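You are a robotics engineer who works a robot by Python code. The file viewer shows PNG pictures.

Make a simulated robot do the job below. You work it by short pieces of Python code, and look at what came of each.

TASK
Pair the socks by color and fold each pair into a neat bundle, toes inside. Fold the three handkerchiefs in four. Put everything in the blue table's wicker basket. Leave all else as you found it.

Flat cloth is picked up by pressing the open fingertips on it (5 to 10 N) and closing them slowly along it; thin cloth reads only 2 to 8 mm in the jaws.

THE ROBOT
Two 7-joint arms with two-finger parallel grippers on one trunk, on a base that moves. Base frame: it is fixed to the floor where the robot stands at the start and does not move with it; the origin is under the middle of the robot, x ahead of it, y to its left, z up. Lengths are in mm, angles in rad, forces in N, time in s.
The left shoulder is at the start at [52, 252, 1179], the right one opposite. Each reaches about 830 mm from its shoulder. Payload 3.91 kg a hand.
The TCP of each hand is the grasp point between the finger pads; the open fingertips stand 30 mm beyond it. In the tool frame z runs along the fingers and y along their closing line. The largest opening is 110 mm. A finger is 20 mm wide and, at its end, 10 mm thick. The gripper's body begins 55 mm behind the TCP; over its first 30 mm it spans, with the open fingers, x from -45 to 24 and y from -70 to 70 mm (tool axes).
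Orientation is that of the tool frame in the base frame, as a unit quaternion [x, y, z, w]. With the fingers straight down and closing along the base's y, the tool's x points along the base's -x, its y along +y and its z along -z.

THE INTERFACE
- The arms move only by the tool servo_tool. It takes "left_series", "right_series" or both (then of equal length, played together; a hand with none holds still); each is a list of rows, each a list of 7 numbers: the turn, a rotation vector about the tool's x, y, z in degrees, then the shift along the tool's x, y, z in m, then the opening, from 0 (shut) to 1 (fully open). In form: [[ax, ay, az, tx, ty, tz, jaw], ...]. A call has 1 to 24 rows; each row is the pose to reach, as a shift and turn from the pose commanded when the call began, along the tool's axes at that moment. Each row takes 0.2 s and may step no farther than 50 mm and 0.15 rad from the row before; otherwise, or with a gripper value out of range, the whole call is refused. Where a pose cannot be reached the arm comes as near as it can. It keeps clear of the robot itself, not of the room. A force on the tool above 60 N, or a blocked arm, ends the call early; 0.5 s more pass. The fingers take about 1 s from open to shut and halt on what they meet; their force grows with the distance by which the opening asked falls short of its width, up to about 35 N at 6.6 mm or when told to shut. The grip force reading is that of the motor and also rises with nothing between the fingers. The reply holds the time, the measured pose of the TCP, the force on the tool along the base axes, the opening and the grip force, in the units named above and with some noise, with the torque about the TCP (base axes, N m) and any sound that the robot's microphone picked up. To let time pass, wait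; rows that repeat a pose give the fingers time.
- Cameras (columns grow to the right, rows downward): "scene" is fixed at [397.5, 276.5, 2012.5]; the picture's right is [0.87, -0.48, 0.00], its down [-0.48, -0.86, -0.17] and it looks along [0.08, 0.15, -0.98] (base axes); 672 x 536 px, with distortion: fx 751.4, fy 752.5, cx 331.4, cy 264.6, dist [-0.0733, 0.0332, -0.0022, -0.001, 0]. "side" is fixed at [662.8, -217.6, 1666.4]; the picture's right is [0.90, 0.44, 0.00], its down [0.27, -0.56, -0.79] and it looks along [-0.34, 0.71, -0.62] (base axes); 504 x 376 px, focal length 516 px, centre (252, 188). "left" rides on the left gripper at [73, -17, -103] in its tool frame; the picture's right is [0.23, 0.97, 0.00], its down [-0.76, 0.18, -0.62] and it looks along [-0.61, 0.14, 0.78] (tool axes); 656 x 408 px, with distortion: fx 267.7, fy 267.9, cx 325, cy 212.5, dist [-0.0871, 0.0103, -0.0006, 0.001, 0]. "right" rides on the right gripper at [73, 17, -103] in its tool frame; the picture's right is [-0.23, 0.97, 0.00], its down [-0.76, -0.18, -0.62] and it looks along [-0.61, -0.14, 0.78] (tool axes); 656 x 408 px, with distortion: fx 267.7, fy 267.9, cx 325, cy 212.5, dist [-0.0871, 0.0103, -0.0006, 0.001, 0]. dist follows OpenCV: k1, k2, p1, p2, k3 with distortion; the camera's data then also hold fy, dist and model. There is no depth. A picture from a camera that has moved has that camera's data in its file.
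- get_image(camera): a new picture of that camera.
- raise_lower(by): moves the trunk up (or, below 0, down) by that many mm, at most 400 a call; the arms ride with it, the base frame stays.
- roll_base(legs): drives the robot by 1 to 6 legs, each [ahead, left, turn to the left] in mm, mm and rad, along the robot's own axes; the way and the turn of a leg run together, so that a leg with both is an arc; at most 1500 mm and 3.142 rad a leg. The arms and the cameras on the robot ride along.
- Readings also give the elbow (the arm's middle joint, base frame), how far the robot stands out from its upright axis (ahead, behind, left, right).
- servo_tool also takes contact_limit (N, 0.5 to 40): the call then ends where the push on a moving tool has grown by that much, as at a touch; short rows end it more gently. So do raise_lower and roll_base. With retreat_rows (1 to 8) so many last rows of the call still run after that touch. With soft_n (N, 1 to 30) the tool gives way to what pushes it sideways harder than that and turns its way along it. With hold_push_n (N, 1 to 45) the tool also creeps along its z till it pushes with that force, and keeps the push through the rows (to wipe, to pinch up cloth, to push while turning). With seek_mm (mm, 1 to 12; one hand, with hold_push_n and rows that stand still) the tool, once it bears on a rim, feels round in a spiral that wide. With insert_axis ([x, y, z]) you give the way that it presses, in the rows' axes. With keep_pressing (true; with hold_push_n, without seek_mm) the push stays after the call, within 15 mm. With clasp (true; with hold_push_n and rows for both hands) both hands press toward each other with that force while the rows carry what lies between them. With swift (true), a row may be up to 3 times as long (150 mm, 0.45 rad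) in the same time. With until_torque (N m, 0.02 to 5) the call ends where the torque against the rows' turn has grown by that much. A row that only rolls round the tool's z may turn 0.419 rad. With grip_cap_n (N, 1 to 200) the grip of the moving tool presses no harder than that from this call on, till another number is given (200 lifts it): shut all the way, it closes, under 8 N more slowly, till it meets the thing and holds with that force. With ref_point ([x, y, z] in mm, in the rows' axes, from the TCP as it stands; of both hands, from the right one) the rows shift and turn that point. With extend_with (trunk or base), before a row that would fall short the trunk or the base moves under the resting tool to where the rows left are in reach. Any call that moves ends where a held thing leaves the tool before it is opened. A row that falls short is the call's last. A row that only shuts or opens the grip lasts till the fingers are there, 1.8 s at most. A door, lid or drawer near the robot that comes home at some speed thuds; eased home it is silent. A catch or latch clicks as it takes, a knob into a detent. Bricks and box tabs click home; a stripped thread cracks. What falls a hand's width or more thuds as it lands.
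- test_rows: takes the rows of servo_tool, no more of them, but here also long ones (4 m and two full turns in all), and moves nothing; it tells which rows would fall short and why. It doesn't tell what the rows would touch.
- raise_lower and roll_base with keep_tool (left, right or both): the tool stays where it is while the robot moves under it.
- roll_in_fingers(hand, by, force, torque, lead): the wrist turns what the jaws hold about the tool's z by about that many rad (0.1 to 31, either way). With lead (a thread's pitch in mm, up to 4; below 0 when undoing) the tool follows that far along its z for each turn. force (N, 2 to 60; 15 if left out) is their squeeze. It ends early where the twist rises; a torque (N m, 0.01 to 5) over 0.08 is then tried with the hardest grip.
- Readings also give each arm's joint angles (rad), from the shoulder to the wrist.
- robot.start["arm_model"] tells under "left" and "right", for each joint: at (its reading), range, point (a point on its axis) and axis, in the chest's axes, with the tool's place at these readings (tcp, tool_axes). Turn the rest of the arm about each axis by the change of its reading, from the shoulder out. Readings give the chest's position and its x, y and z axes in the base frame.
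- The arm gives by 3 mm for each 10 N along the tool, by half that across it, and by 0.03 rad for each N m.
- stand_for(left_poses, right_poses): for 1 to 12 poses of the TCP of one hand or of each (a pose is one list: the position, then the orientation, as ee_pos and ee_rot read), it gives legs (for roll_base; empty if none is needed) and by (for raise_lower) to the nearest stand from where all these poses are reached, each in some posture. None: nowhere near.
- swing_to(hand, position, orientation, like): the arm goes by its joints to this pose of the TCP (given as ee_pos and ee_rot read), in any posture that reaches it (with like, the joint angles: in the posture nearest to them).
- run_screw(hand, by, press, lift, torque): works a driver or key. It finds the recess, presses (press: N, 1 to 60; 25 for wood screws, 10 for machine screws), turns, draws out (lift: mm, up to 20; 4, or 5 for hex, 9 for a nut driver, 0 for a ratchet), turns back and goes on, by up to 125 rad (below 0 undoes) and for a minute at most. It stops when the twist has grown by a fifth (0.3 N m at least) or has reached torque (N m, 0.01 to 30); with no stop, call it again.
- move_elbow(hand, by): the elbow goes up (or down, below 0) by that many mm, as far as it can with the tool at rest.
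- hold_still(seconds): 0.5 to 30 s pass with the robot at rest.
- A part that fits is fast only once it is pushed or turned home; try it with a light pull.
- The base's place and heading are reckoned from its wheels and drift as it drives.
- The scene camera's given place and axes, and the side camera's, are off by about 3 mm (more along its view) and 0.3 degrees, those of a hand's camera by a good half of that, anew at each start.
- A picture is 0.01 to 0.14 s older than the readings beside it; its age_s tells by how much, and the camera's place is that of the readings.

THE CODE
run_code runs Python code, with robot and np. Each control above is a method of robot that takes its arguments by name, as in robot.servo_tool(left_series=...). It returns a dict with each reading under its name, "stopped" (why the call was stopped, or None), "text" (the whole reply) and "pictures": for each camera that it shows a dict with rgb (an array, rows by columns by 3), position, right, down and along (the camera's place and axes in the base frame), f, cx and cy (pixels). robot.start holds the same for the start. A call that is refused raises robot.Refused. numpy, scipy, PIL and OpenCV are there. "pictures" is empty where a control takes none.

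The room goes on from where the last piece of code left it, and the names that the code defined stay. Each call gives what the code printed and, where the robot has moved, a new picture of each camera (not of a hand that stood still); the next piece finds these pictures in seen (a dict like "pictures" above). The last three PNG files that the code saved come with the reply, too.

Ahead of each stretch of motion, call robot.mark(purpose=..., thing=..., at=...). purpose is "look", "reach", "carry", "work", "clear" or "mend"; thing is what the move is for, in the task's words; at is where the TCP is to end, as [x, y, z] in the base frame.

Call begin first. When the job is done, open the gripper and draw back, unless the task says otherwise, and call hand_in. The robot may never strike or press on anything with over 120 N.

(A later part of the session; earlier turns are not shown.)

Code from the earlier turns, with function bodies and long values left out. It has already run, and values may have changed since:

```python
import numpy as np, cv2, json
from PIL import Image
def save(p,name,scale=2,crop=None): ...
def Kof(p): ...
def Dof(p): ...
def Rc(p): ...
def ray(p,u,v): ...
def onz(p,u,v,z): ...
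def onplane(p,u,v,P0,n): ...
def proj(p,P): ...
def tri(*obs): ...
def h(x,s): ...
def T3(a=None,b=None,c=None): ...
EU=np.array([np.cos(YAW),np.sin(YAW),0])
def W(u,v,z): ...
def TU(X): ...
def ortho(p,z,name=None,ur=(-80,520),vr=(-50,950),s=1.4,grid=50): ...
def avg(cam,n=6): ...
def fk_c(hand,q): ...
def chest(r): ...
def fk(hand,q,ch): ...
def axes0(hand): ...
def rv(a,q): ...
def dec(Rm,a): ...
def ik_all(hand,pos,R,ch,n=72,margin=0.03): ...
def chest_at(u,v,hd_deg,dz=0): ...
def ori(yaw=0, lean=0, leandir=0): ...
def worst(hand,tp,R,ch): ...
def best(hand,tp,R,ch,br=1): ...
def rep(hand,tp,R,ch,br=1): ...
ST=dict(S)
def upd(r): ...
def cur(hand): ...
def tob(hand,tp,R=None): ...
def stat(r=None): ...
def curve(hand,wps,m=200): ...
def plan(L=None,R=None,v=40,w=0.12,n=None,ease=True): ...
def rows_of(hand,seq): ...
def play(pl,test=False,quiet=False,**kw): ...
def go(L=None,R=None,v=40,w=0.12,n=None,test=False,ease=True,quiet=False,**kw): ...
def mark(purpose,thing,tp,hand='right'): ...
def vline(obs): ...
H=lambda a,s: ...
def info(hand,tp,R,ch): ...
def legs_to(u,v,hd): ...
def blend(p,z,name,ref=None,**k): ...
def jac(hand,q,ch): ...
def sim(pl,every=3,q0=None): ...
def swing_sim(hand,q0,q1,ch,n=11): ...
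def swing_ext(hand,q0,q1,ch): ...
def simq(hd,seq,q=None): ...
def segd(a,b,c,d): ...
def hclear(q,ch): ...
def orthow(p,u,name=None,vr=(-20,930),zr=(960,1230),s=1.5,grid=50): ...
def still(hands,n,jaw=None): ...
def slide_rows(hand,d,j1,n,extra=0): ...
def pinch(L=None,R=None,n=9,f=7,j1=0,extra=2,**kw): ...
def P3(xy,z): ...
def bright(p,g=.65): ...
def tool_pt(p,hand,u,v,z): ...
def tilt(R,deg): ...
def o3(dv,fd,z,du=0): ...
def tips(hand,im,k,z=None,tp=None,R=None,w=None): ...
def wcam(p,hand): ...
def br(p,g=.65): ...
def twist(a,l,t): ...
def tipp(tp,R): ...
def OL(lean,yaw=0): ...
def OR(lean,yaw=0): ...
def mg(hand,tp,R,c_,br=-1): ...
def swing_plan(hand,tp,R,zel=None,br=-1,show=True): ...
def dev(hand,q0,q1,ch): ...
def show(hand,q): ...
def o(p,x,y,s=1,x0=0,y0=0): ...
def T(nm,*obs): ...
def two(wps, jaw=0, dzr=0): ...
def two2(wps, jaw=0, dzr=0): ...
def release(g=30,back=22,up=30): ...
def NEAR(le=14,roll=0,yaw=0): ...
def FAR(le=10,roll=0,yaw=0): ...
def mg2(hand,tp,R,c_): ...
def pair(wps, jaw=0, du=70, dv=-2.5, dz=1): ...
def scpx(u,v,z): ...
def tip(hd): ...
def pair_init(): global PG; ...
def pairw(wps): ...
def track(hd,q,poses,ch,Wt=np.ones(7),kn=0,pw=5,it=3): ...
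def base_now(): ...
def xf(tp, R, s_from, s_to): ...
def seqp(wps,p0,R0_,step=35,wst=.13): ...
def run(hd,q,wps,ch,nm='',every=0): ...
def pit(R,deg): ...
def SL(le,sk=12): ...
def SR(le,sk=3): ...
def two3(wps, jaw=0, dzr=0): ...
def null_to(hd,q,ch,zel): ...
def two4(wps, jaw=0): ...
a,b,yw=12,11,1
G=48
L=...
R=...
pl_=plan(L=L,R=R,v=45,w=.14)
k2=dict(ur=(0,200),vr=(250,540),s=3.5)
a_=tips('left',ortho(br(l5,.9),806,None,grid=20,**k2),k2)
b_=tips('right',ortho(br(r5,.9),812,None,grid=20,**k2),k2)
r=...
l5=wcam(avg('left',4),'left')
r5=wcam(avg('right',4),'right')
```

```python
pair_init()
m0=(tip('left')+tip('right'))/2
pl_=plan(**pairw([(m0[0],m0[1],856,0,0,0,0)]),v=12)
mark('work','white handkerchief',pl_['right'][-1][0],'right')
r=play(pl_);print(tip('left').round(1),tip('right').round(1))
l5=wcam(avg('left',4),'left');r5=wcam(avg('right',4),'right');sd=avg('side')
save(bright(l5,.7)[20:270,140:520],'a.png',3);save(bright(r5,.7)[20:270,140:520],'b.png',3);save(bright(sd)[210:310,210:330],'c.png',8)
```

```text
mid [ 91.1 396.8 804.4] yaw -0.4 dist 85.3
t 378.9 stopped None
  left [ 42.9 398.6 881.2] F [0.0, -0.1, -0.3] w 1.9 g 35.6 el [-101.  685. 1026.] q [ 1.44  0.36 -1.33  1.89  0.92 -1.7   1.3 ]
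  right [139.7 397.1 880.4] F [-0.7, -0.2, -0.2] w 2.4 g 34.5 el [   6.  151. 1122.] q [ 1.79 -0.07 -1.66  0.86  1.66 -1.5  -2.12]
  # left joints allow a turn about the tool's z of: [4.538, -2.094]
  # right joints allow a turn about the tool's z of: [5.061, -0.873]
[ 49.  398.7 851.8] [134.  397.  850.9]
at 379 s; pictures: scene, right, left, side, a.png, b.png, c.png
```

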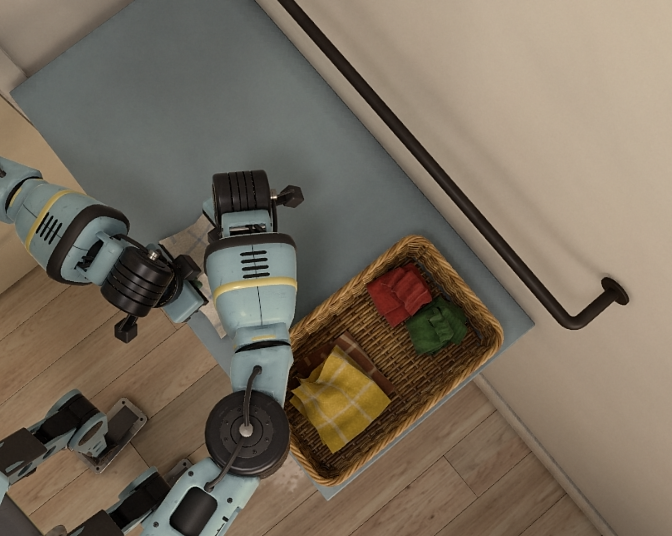

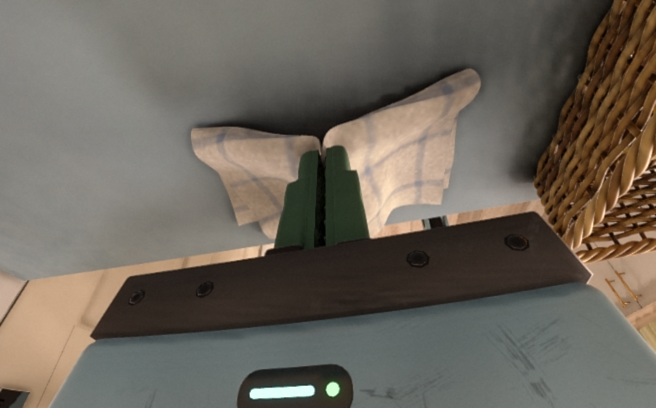

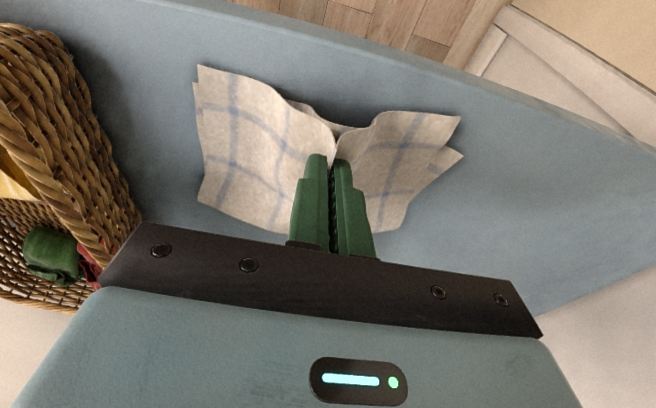

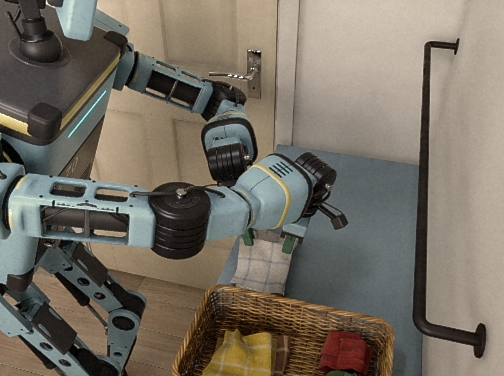

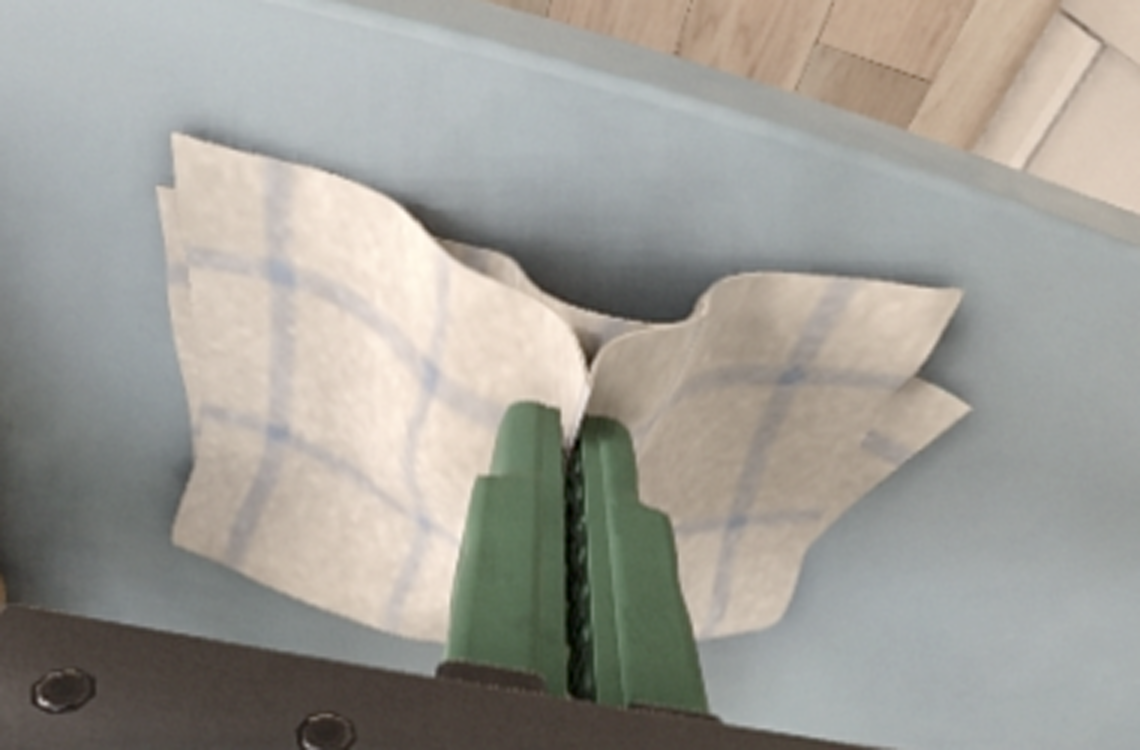

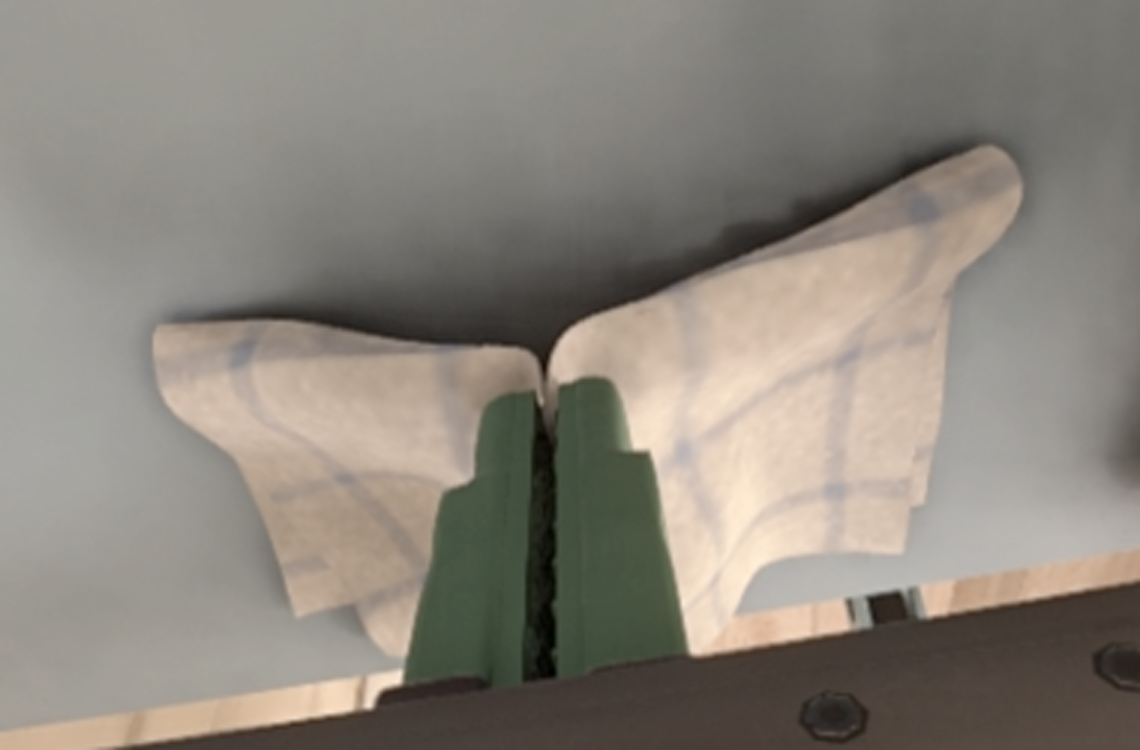

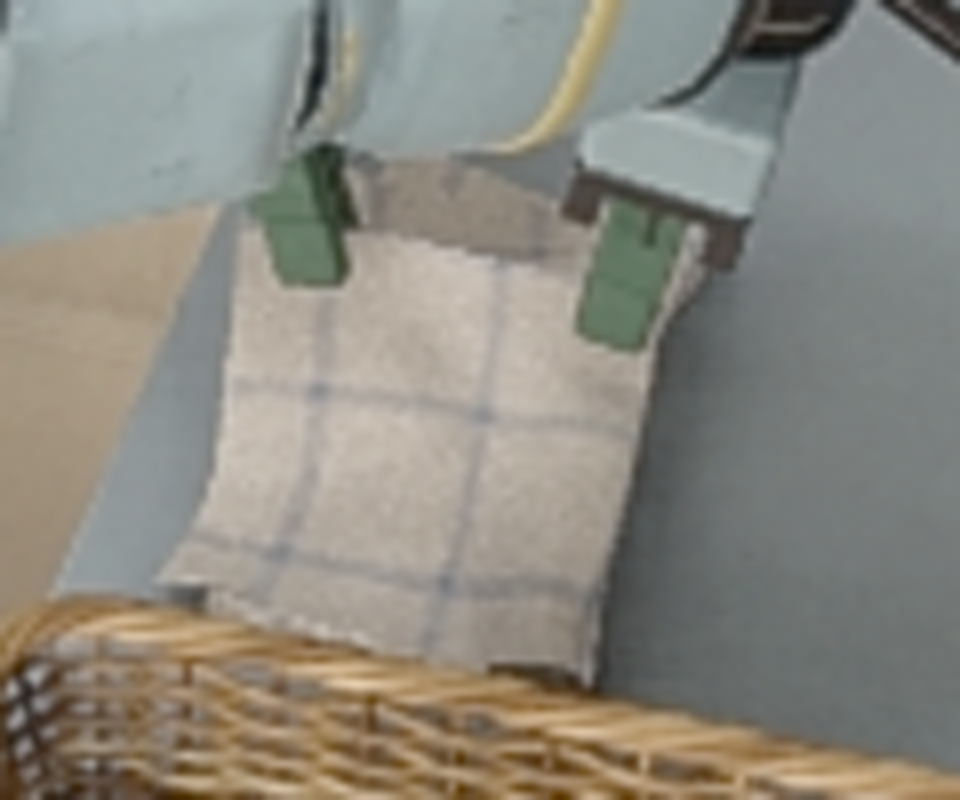

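```python
print(TU(l5['position']).round())
for nm,(x,y) in dict(a=(445,238),b=(515,258),c=(545,295),d=(595,315),e=(660,323),f=(700,310),topR=(560,320),topL=(620,338),apex=(572,445)).items():
    print(nm,[TU(onplane(*o(l5,x,y,3,140,20),W(u,0,0),EU)).round().tolist() for u in(22,30,38)])
for nm,(x,y) in dict(inR=(157,185),inL=(972,408),outR=(172,132),outL=(962,290),tubeR=(172,540),tubeL=(780,622)).items(): print(nm,TU(onz(*o(l5,x,y,3,140,20),804)).round())
for nm,(x,y) in dict(inR=(925,503),inL=(298,617),outR=(905,553)).items(): print('r',nm,TU(onz(*o(r5,x,y,3,140,20),804)).round())
save(bright(l5,.7)[70:190,260:410],'a.png',8)
```

```text
[-48. 380. 967.]
a [[22.0, 371.0, 838.0], [30.0, 371.0, 823.0], [38.0, 370.0, 808.0]]
b [[22.0, 384.0, 839.0], [30.0, 384.0, 824.0], [38.0, 385.0, 809.0]]
c [[22.0, 390.0, 848.0], [30.0, 391.0, 834.0], [38.0, 392.0, 821.0]]
d [[22.0, 398.0, 850.0], [30.0, 400.0, 837.0], [38.0, 402.0, 823.0]]
e [[22.0, 409.0, 847.0], [30.0, 413.0, 834.0], [38.0, 416.0, 820.0]]
f [[22.0, 417.0, 840.0], [30.0, 421.0, 825.0], [38.0, 426.0, 811.0]]
topR [[22.0, 392.0, 854.0], [30.0, 394.0, 841.0], [38.0, 395.0, 828.0]]
topL [[22.0, 402.0, 855.0], [30.0, 405.0, 842.0], [38.0, 408.0, 829.0]]
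apex [[22.0, 395.0, 883.0], [30.0, 397.0, 874.0], [38.0, 399.0, 864.0]]
inR [ 43. 308. 804.]
inL [ 47. 503. 804.]
outR [ 31. 312. 804.]
outL [ 20. 481. 804.]
tubeR [161. 299. 804.]
tubeL [142. 496. 804.]
r inR [ 49. 302. 804.]
r inL [ 46. 500. 804.]
r outR [ 27. 305. 804.]
at 379 s; pictures: a.png
```

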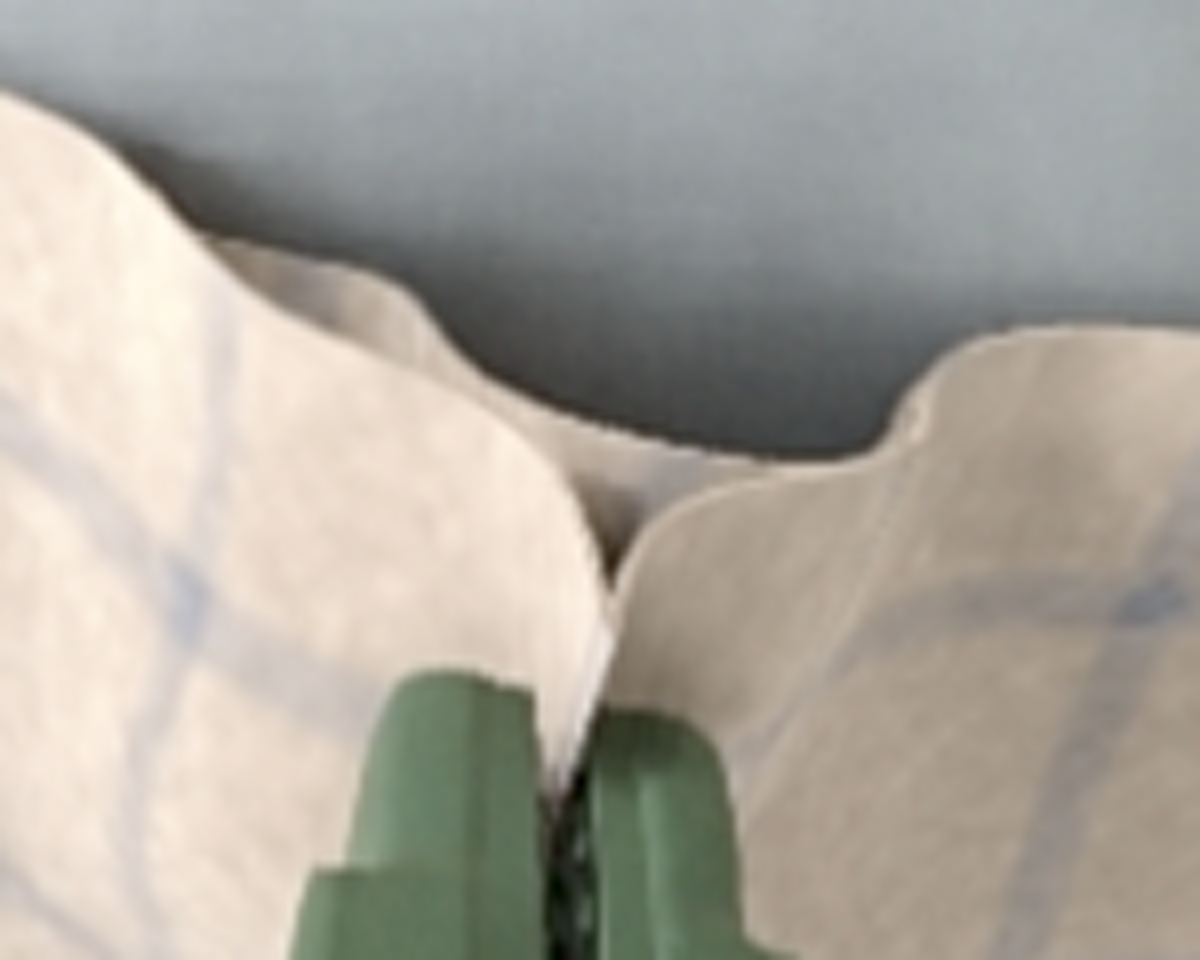

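```python
RL=cur('left')[1]
pl_=plan(L=[(tipp((50,400,850),RL),RL,34),(tipp((51.5,401.5,842),RL),RL,48),(tipp((52,402,828),RL),RL,48)],v=6,n=8)
mark('mend','white handkerchief',pl_['left'][-1][0],'left')
r=play(pl_);print(tip('left').round(1),tip('right').round(1))
l6=wcam(avg('left',4),'left');r6=wcam(avg('right',4),'right');sd=avg('side')
save(bright(l6,.7)[40:290,140:520],'a.png',3);save(bright(r6,.7)[20:270,140:520],'b.png',3);save(bright(sd)[210:310,210:330],'c.png',8)
```

```text
t 380.7 stopped None
  left [ 45.6 400.7 857.1] F [0.1, 0.1, -0.3] w 49.2 g 0.1 el [-107.  686. 1016.] q [ 1.4   0.37 -1.35  1.85  0.88 -1.65  1.28]
  right [139.5 397.  880.1] F [-0.7, 0.0, -0.4] w 2.4 g 35.4 el [   6.  151. 1121.] q [ 1.79 -0.07 -1.66  0.86  1.66 -1.5  -2.12]
  # left joints allow a turn about the tool's z of: [4.538, -2.269]
[ 51.7 400.7 827.7] [133.8 396.9 850.6]
at 381 s; pictures: scene, left, side, a.png, b.png, c.png
```

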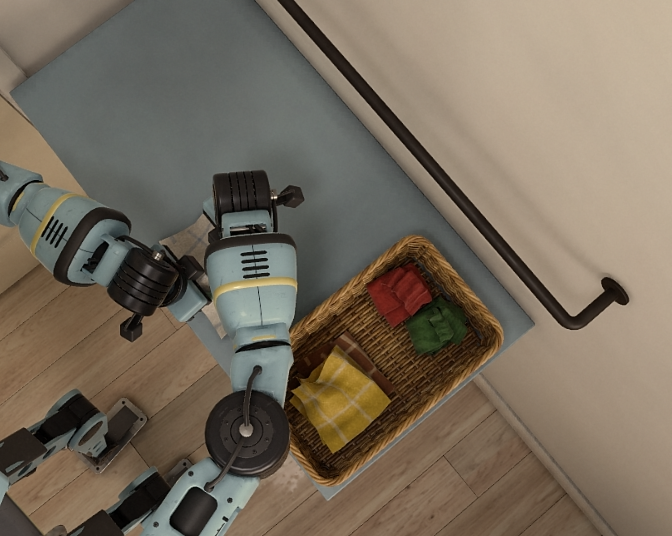

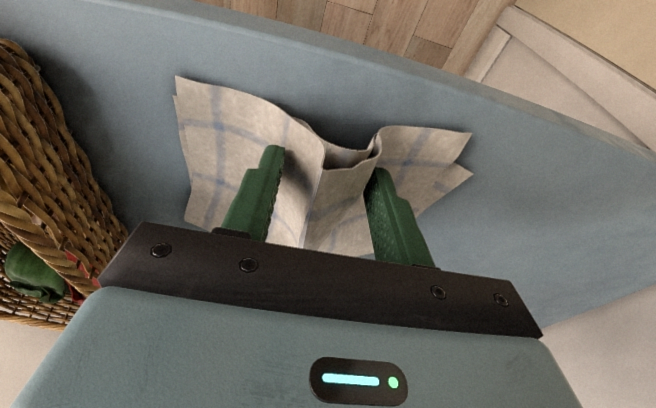

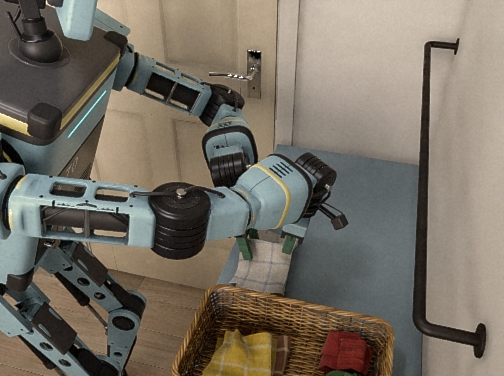

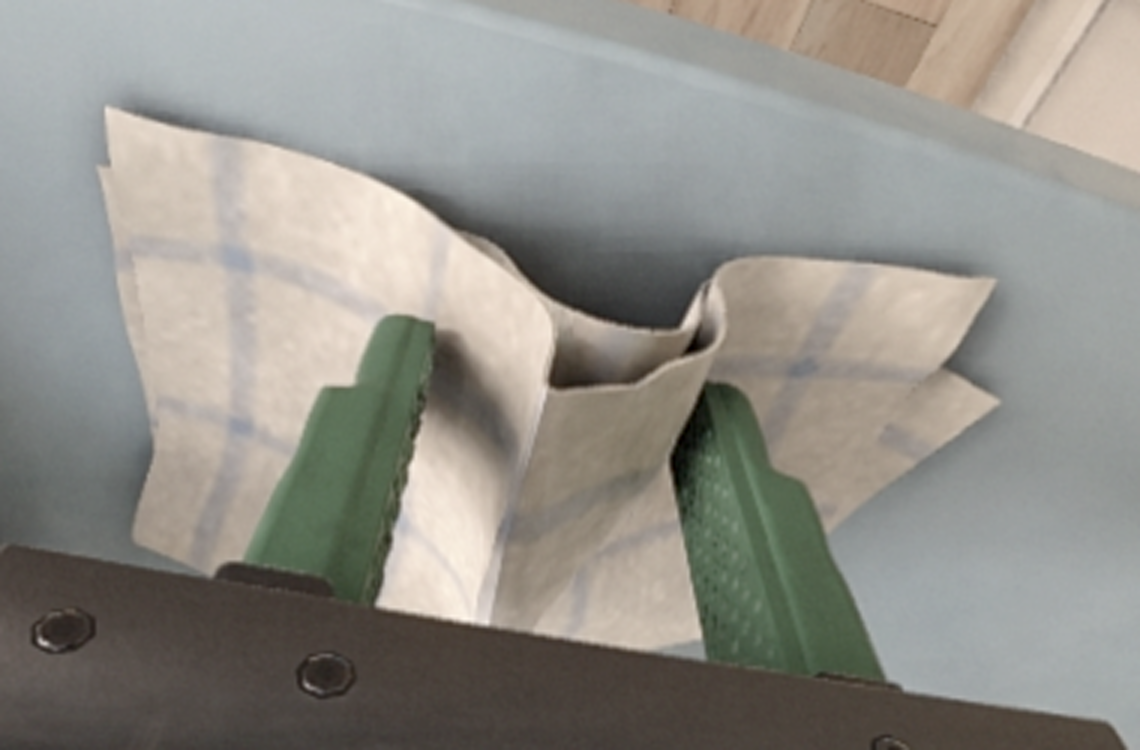

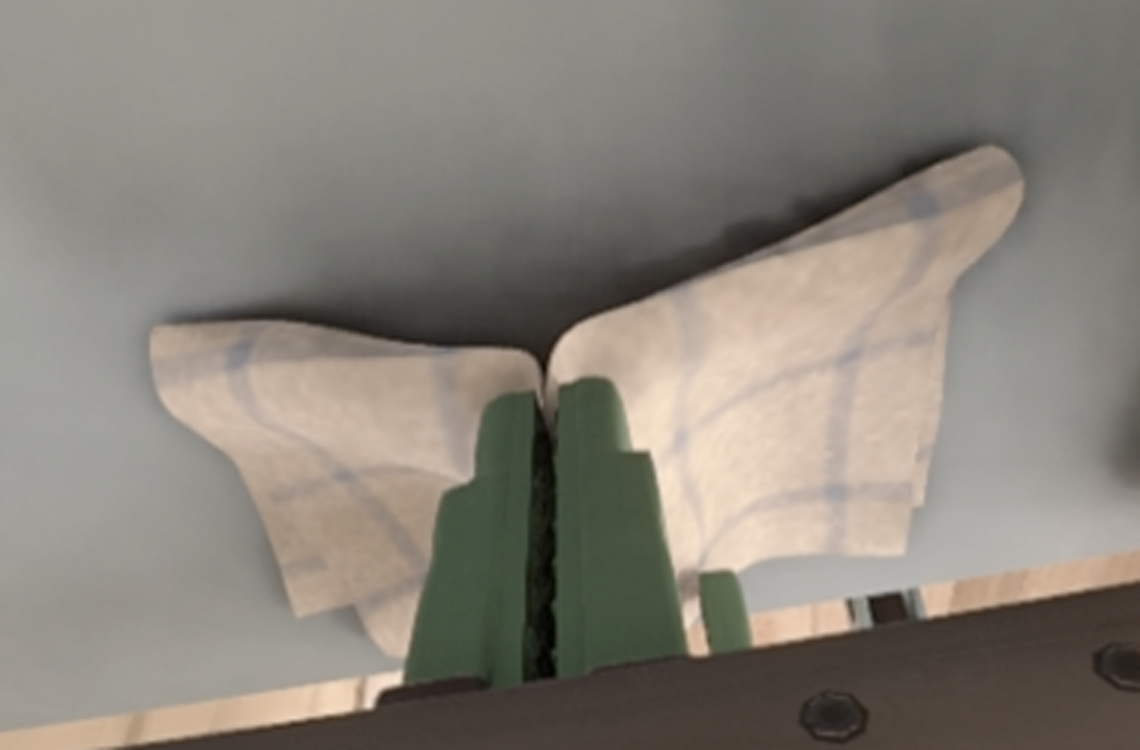

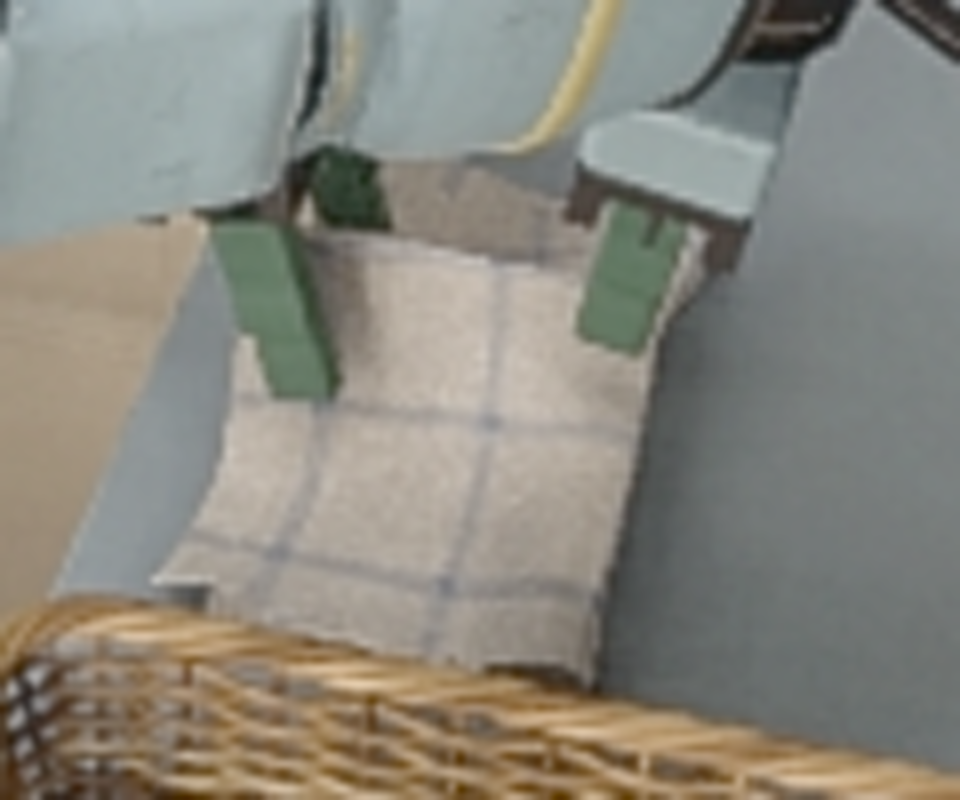

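```python
T('inner stripe',o(l5,680,462,8,260,70),o(l6,620,324,3,140,40))
RL=cur('left')[1];RR=cur('right')[1]
pl_=plan(L=[(tipp((52,401,843),RL),RL,48)],R=[(tipp((134,398,878),RR),RR,0)],v=7)
mark('work','white handkerchief',pl_['right'][-1][0],'right')
r=play(pl_);print(tip('left').round(1),tip('right').round(1))
l7=wcam(avg('left',4),'left');r7=wcam(avg('right',4),'right');sd=avg('side')
save(bright(l7,.7)[30:280,140:520],'a.png',3);save(bright(r7,.7)[20:270,140:520],'b.png',3);save(bright(sd)[200:310,210:330],'c.png',8)
```

```text
inner stripe [ 32.5 405.8 832.9] [1.0, 1.0]
t 382.0 stopped None
  left [ 46.3 401.8 872.2] F [-0.2, 0.1, -0.9] w 48.0 g 0.1 el [-103.  687. 1026.] q [ 1.44  0.37 -1.35  1.87  0.91 -1.66  1.29]
  right [138.9 398.6 907.9] F [-0.7, 0.2, -0.1] w 2.4 g 35.2 el [   9.  147. 1135.] q [ 1.83 -0.05 -1.64  0.89  1.67 -1.54 -2.1 ]
  # left joints allow a turn about the tool's z of: [4.538, -2.094]
  # right joints allow a turn about the tool's z of: [5.061, -0.873]
[ 52.4 401.8 842.8] [133.2 398.6 878.4]
at 382 s; pictures: scene, right, left, side, a.png, b.png, c.png
```

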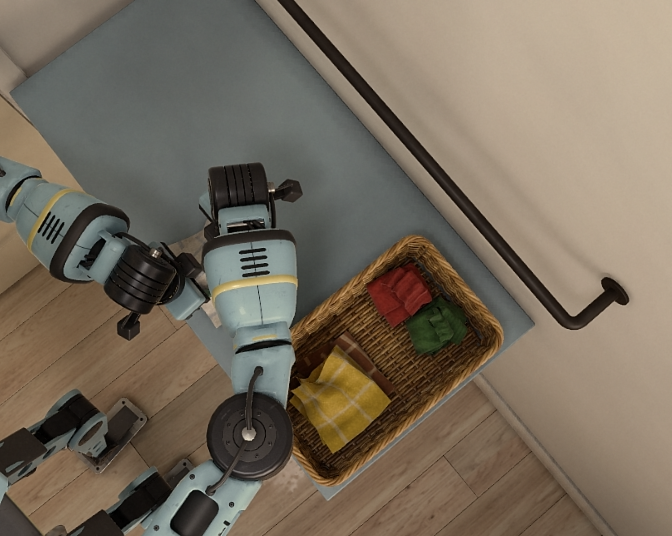

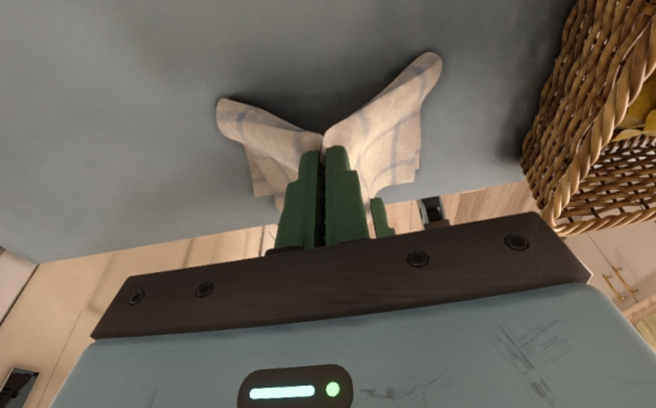

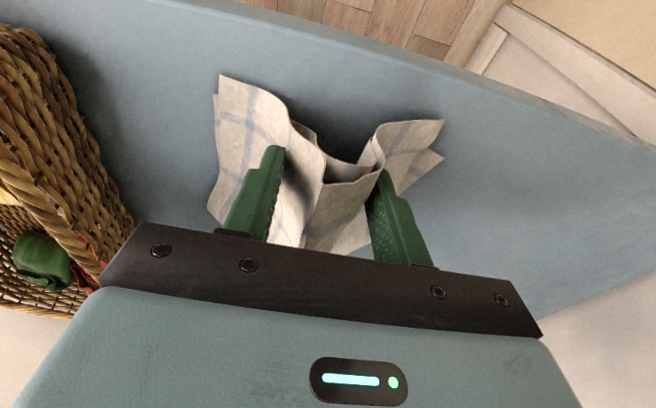

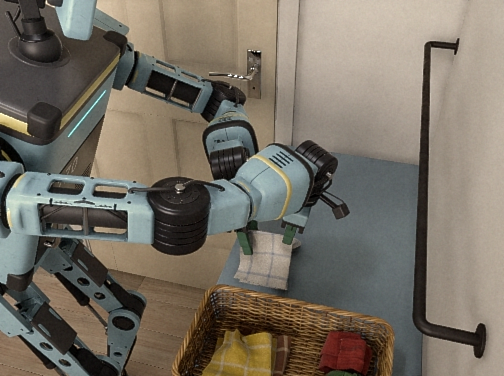

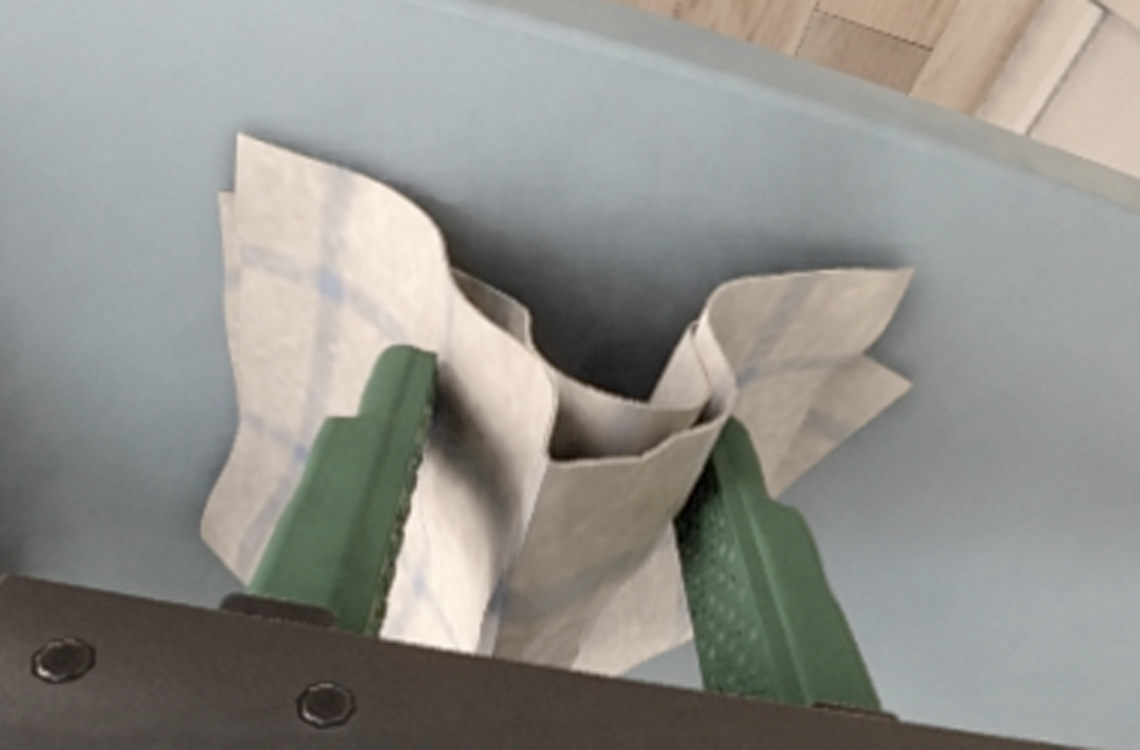

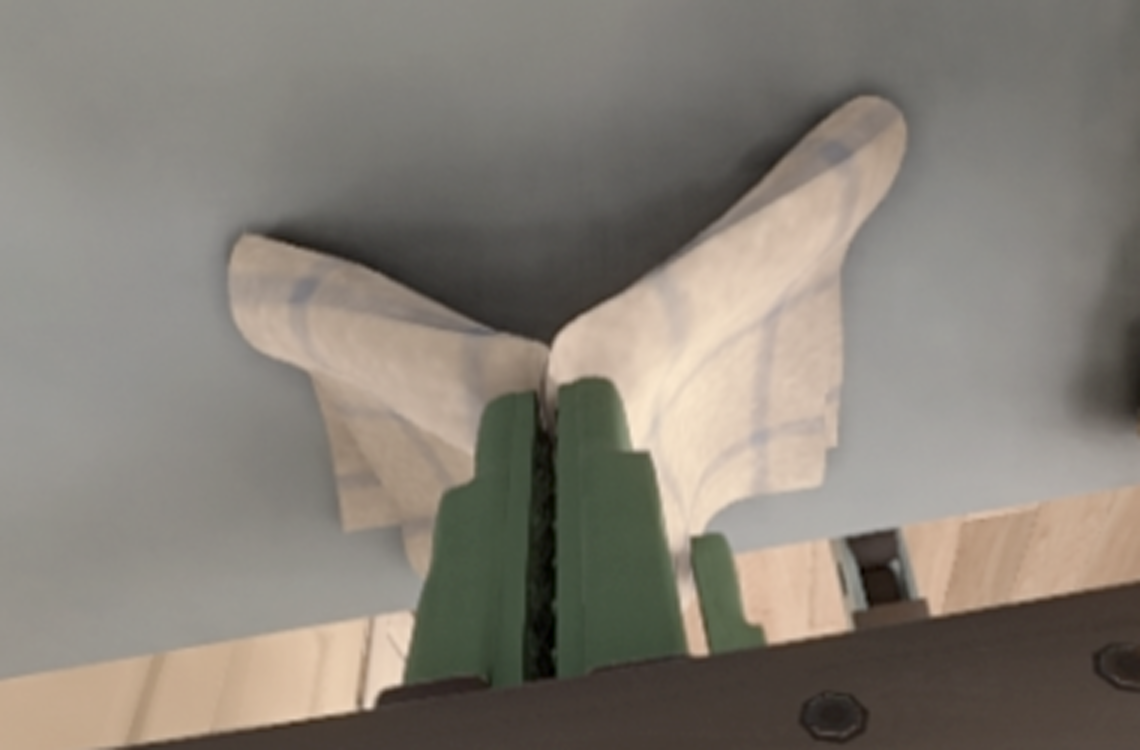

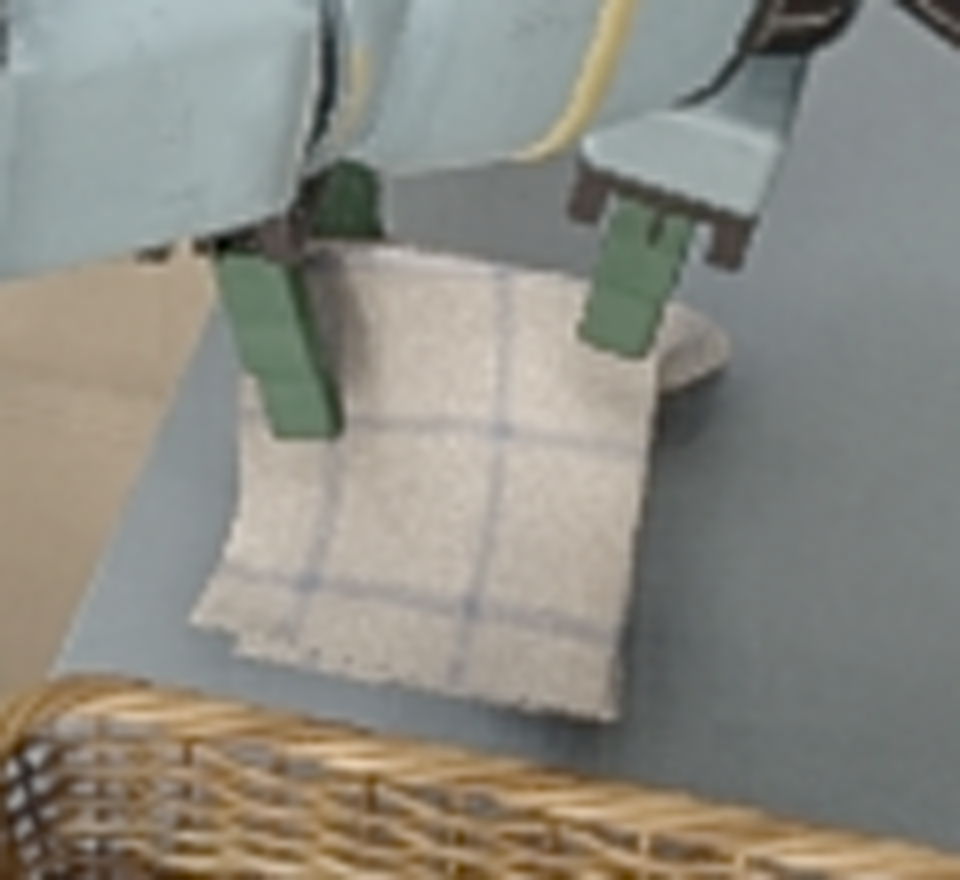

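```python
for P_,off,D in((l6,(140,40),dict(inR=(97,165),inL=(1000,402),outR=(105,106),outL=(996,279))),(l7,(140,30),dict(inR=(219,193),inL=(912,383),outR=(238,133),outL=(913,268),tubeR=(202,535)))):
    print({nm:TU(onz(*o(P_,x,y,3,*off),804)).round()[:2].tolist() for nm,(x,y) in D.items()})
T('outL',o(l7,913,268,3,140,30),o(sd,0,0)) if False else None
T('outR',o(l7,238,133,3,140,30),o(sd,190,622,8,210,200));T('inR',o(l7,219,193,3,140,30),o(sd,232,655,8,210,200));T('tubeR',o(l7,202,535,3,140,30),o(sd,615,718,8,210,200))
T('inL',o(l7,912,383,3,140,30),o(r7,343,530,3,140,20))
for nm,(x,y) in dict(outstripe=(550,460),outL1=(640,455),outL2=(735,400),instripe=(622,400),inL1=(700,402),inR1=(560,372),inR2=(528,312)).items():
    print(nm,[TU(onplane(*o(l7,x,y,3,140,30),W(u,0,0),EU)).round().tolist() for u in(24,30,36)])
save(bright(l7,.7)[100:220,280:410],'a.png',9)
```

```text
{'inR': [44.0, 308.0], 'inL': [47.0, 502.0], 'outR': [31.0, 311.0], 'outL': [20.0, 481.0]}
{'inR': [47.0, 327.0], 'inL': [51.0, 486.0], 'outR': [34.0, 332.0], 'outL': [25.0, 470.0], 'tubeR': [162.0, 315.0]}
outR [ 34.8 329.5 799.3] [1.3, 1.3]
inR [ 49.4 323.9 796.9] [2.1, 2.1]
tubeR [156.3 317.6 809.1] [0.7, 0.7]
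inL [ 52.2 487.3 802.2] [0.4, 0.4]
outstripe [[24.0, 396.0, 885.0], [30.0, 397.0, 879.0], [36.0, 398.0, 873.0]]
outL1 [[24.0, 408.0, 881.0], [30.0, 410.0, 874.0], [36.0, 412.0, 867.0]]
outL2 [[24.0, 423.0, 865.0], [30.0, 426.0, 856.0], [36.0, 430.0, 848.0]]
instripe [[24.0, 405.0, 871.0], [30.0, 407.0, 863.0], [36.0, 409.0, 855.0]]
inL1 [[24.0, 417.0, 867.0], [30.0, 420.0, 859.0], [36.0, 423.0, 851.0]]
inR1 [[24.0, 396.0, 868.0], [30.0, 397.0, 860.0], [36.0, 399.0, 852.0]]
inR2 [[24.0, 391.0, 855.0], [30.0, 392.0, 846.0], [36.0, 392.0, 837.0]]
at 382 s; pictures: a.png
```

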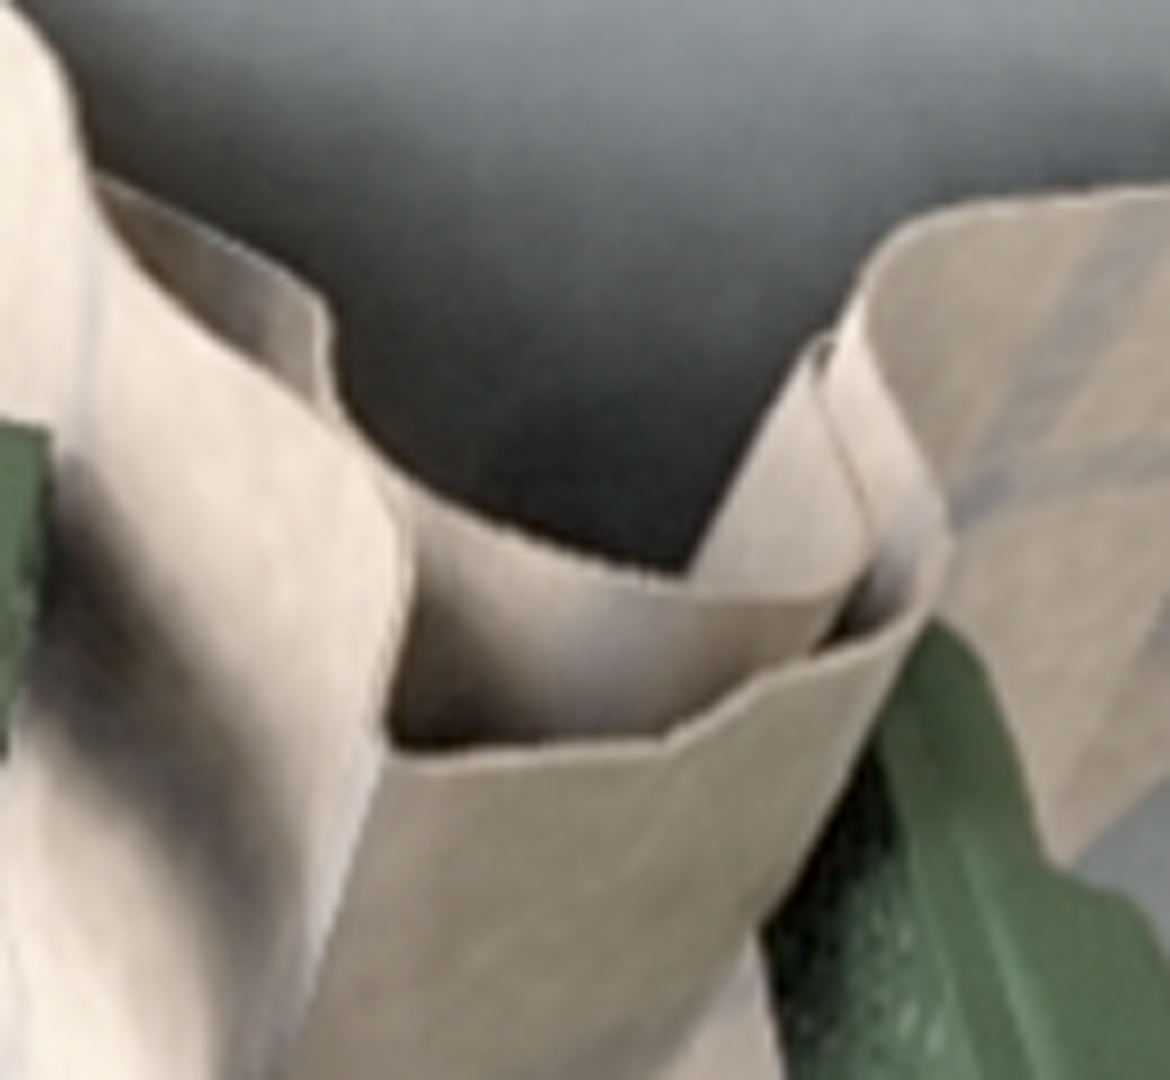

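```python
mark('work','white handkerchief',cur('left')[0],'left')
r=pinch(L=(1,0,-2),n=6,f=0,extra=1);print(tip('left').round(1),tip('right').round(1))
l8=wcam(avg('left',4),'left');r8=wcam(avg('right',4),'right');sd=avg('side')
save(bright(l8,.7)[30:280,140:520],'a.png',3);save(bright(r8,.7)[20:270,140:520],'b.png',3);save(bright(sd)[200:310,210:330],'c.png',8)
```

```text
t 384.8 stopped None
  left [ 47.3 401.1 870.6] F [-0.2, -0.1, -0.8] w 3.1 g 35.3 el [-103.  686. 1025.] q [ 1.43  0.37 -1.35  1.86  0.91 -1.66  1.29]
  right [139.1 398.5 907.6] F [-0.7, 0.2, 0.1] w 2.4 g 35.1 el [   9.  147. 1135.] q [ 1.83 -0.05 -1.64  0.89  1.67 -1.54 -2.1 ]
  # left joints allow a turn about the tool's z of: [4.538, -2.094]
[ 53.4 401.1 841.2] [133.4 398.4 878.1]
at 385 s; pictures: scene, left, side, a.png, b.png, c.png
```

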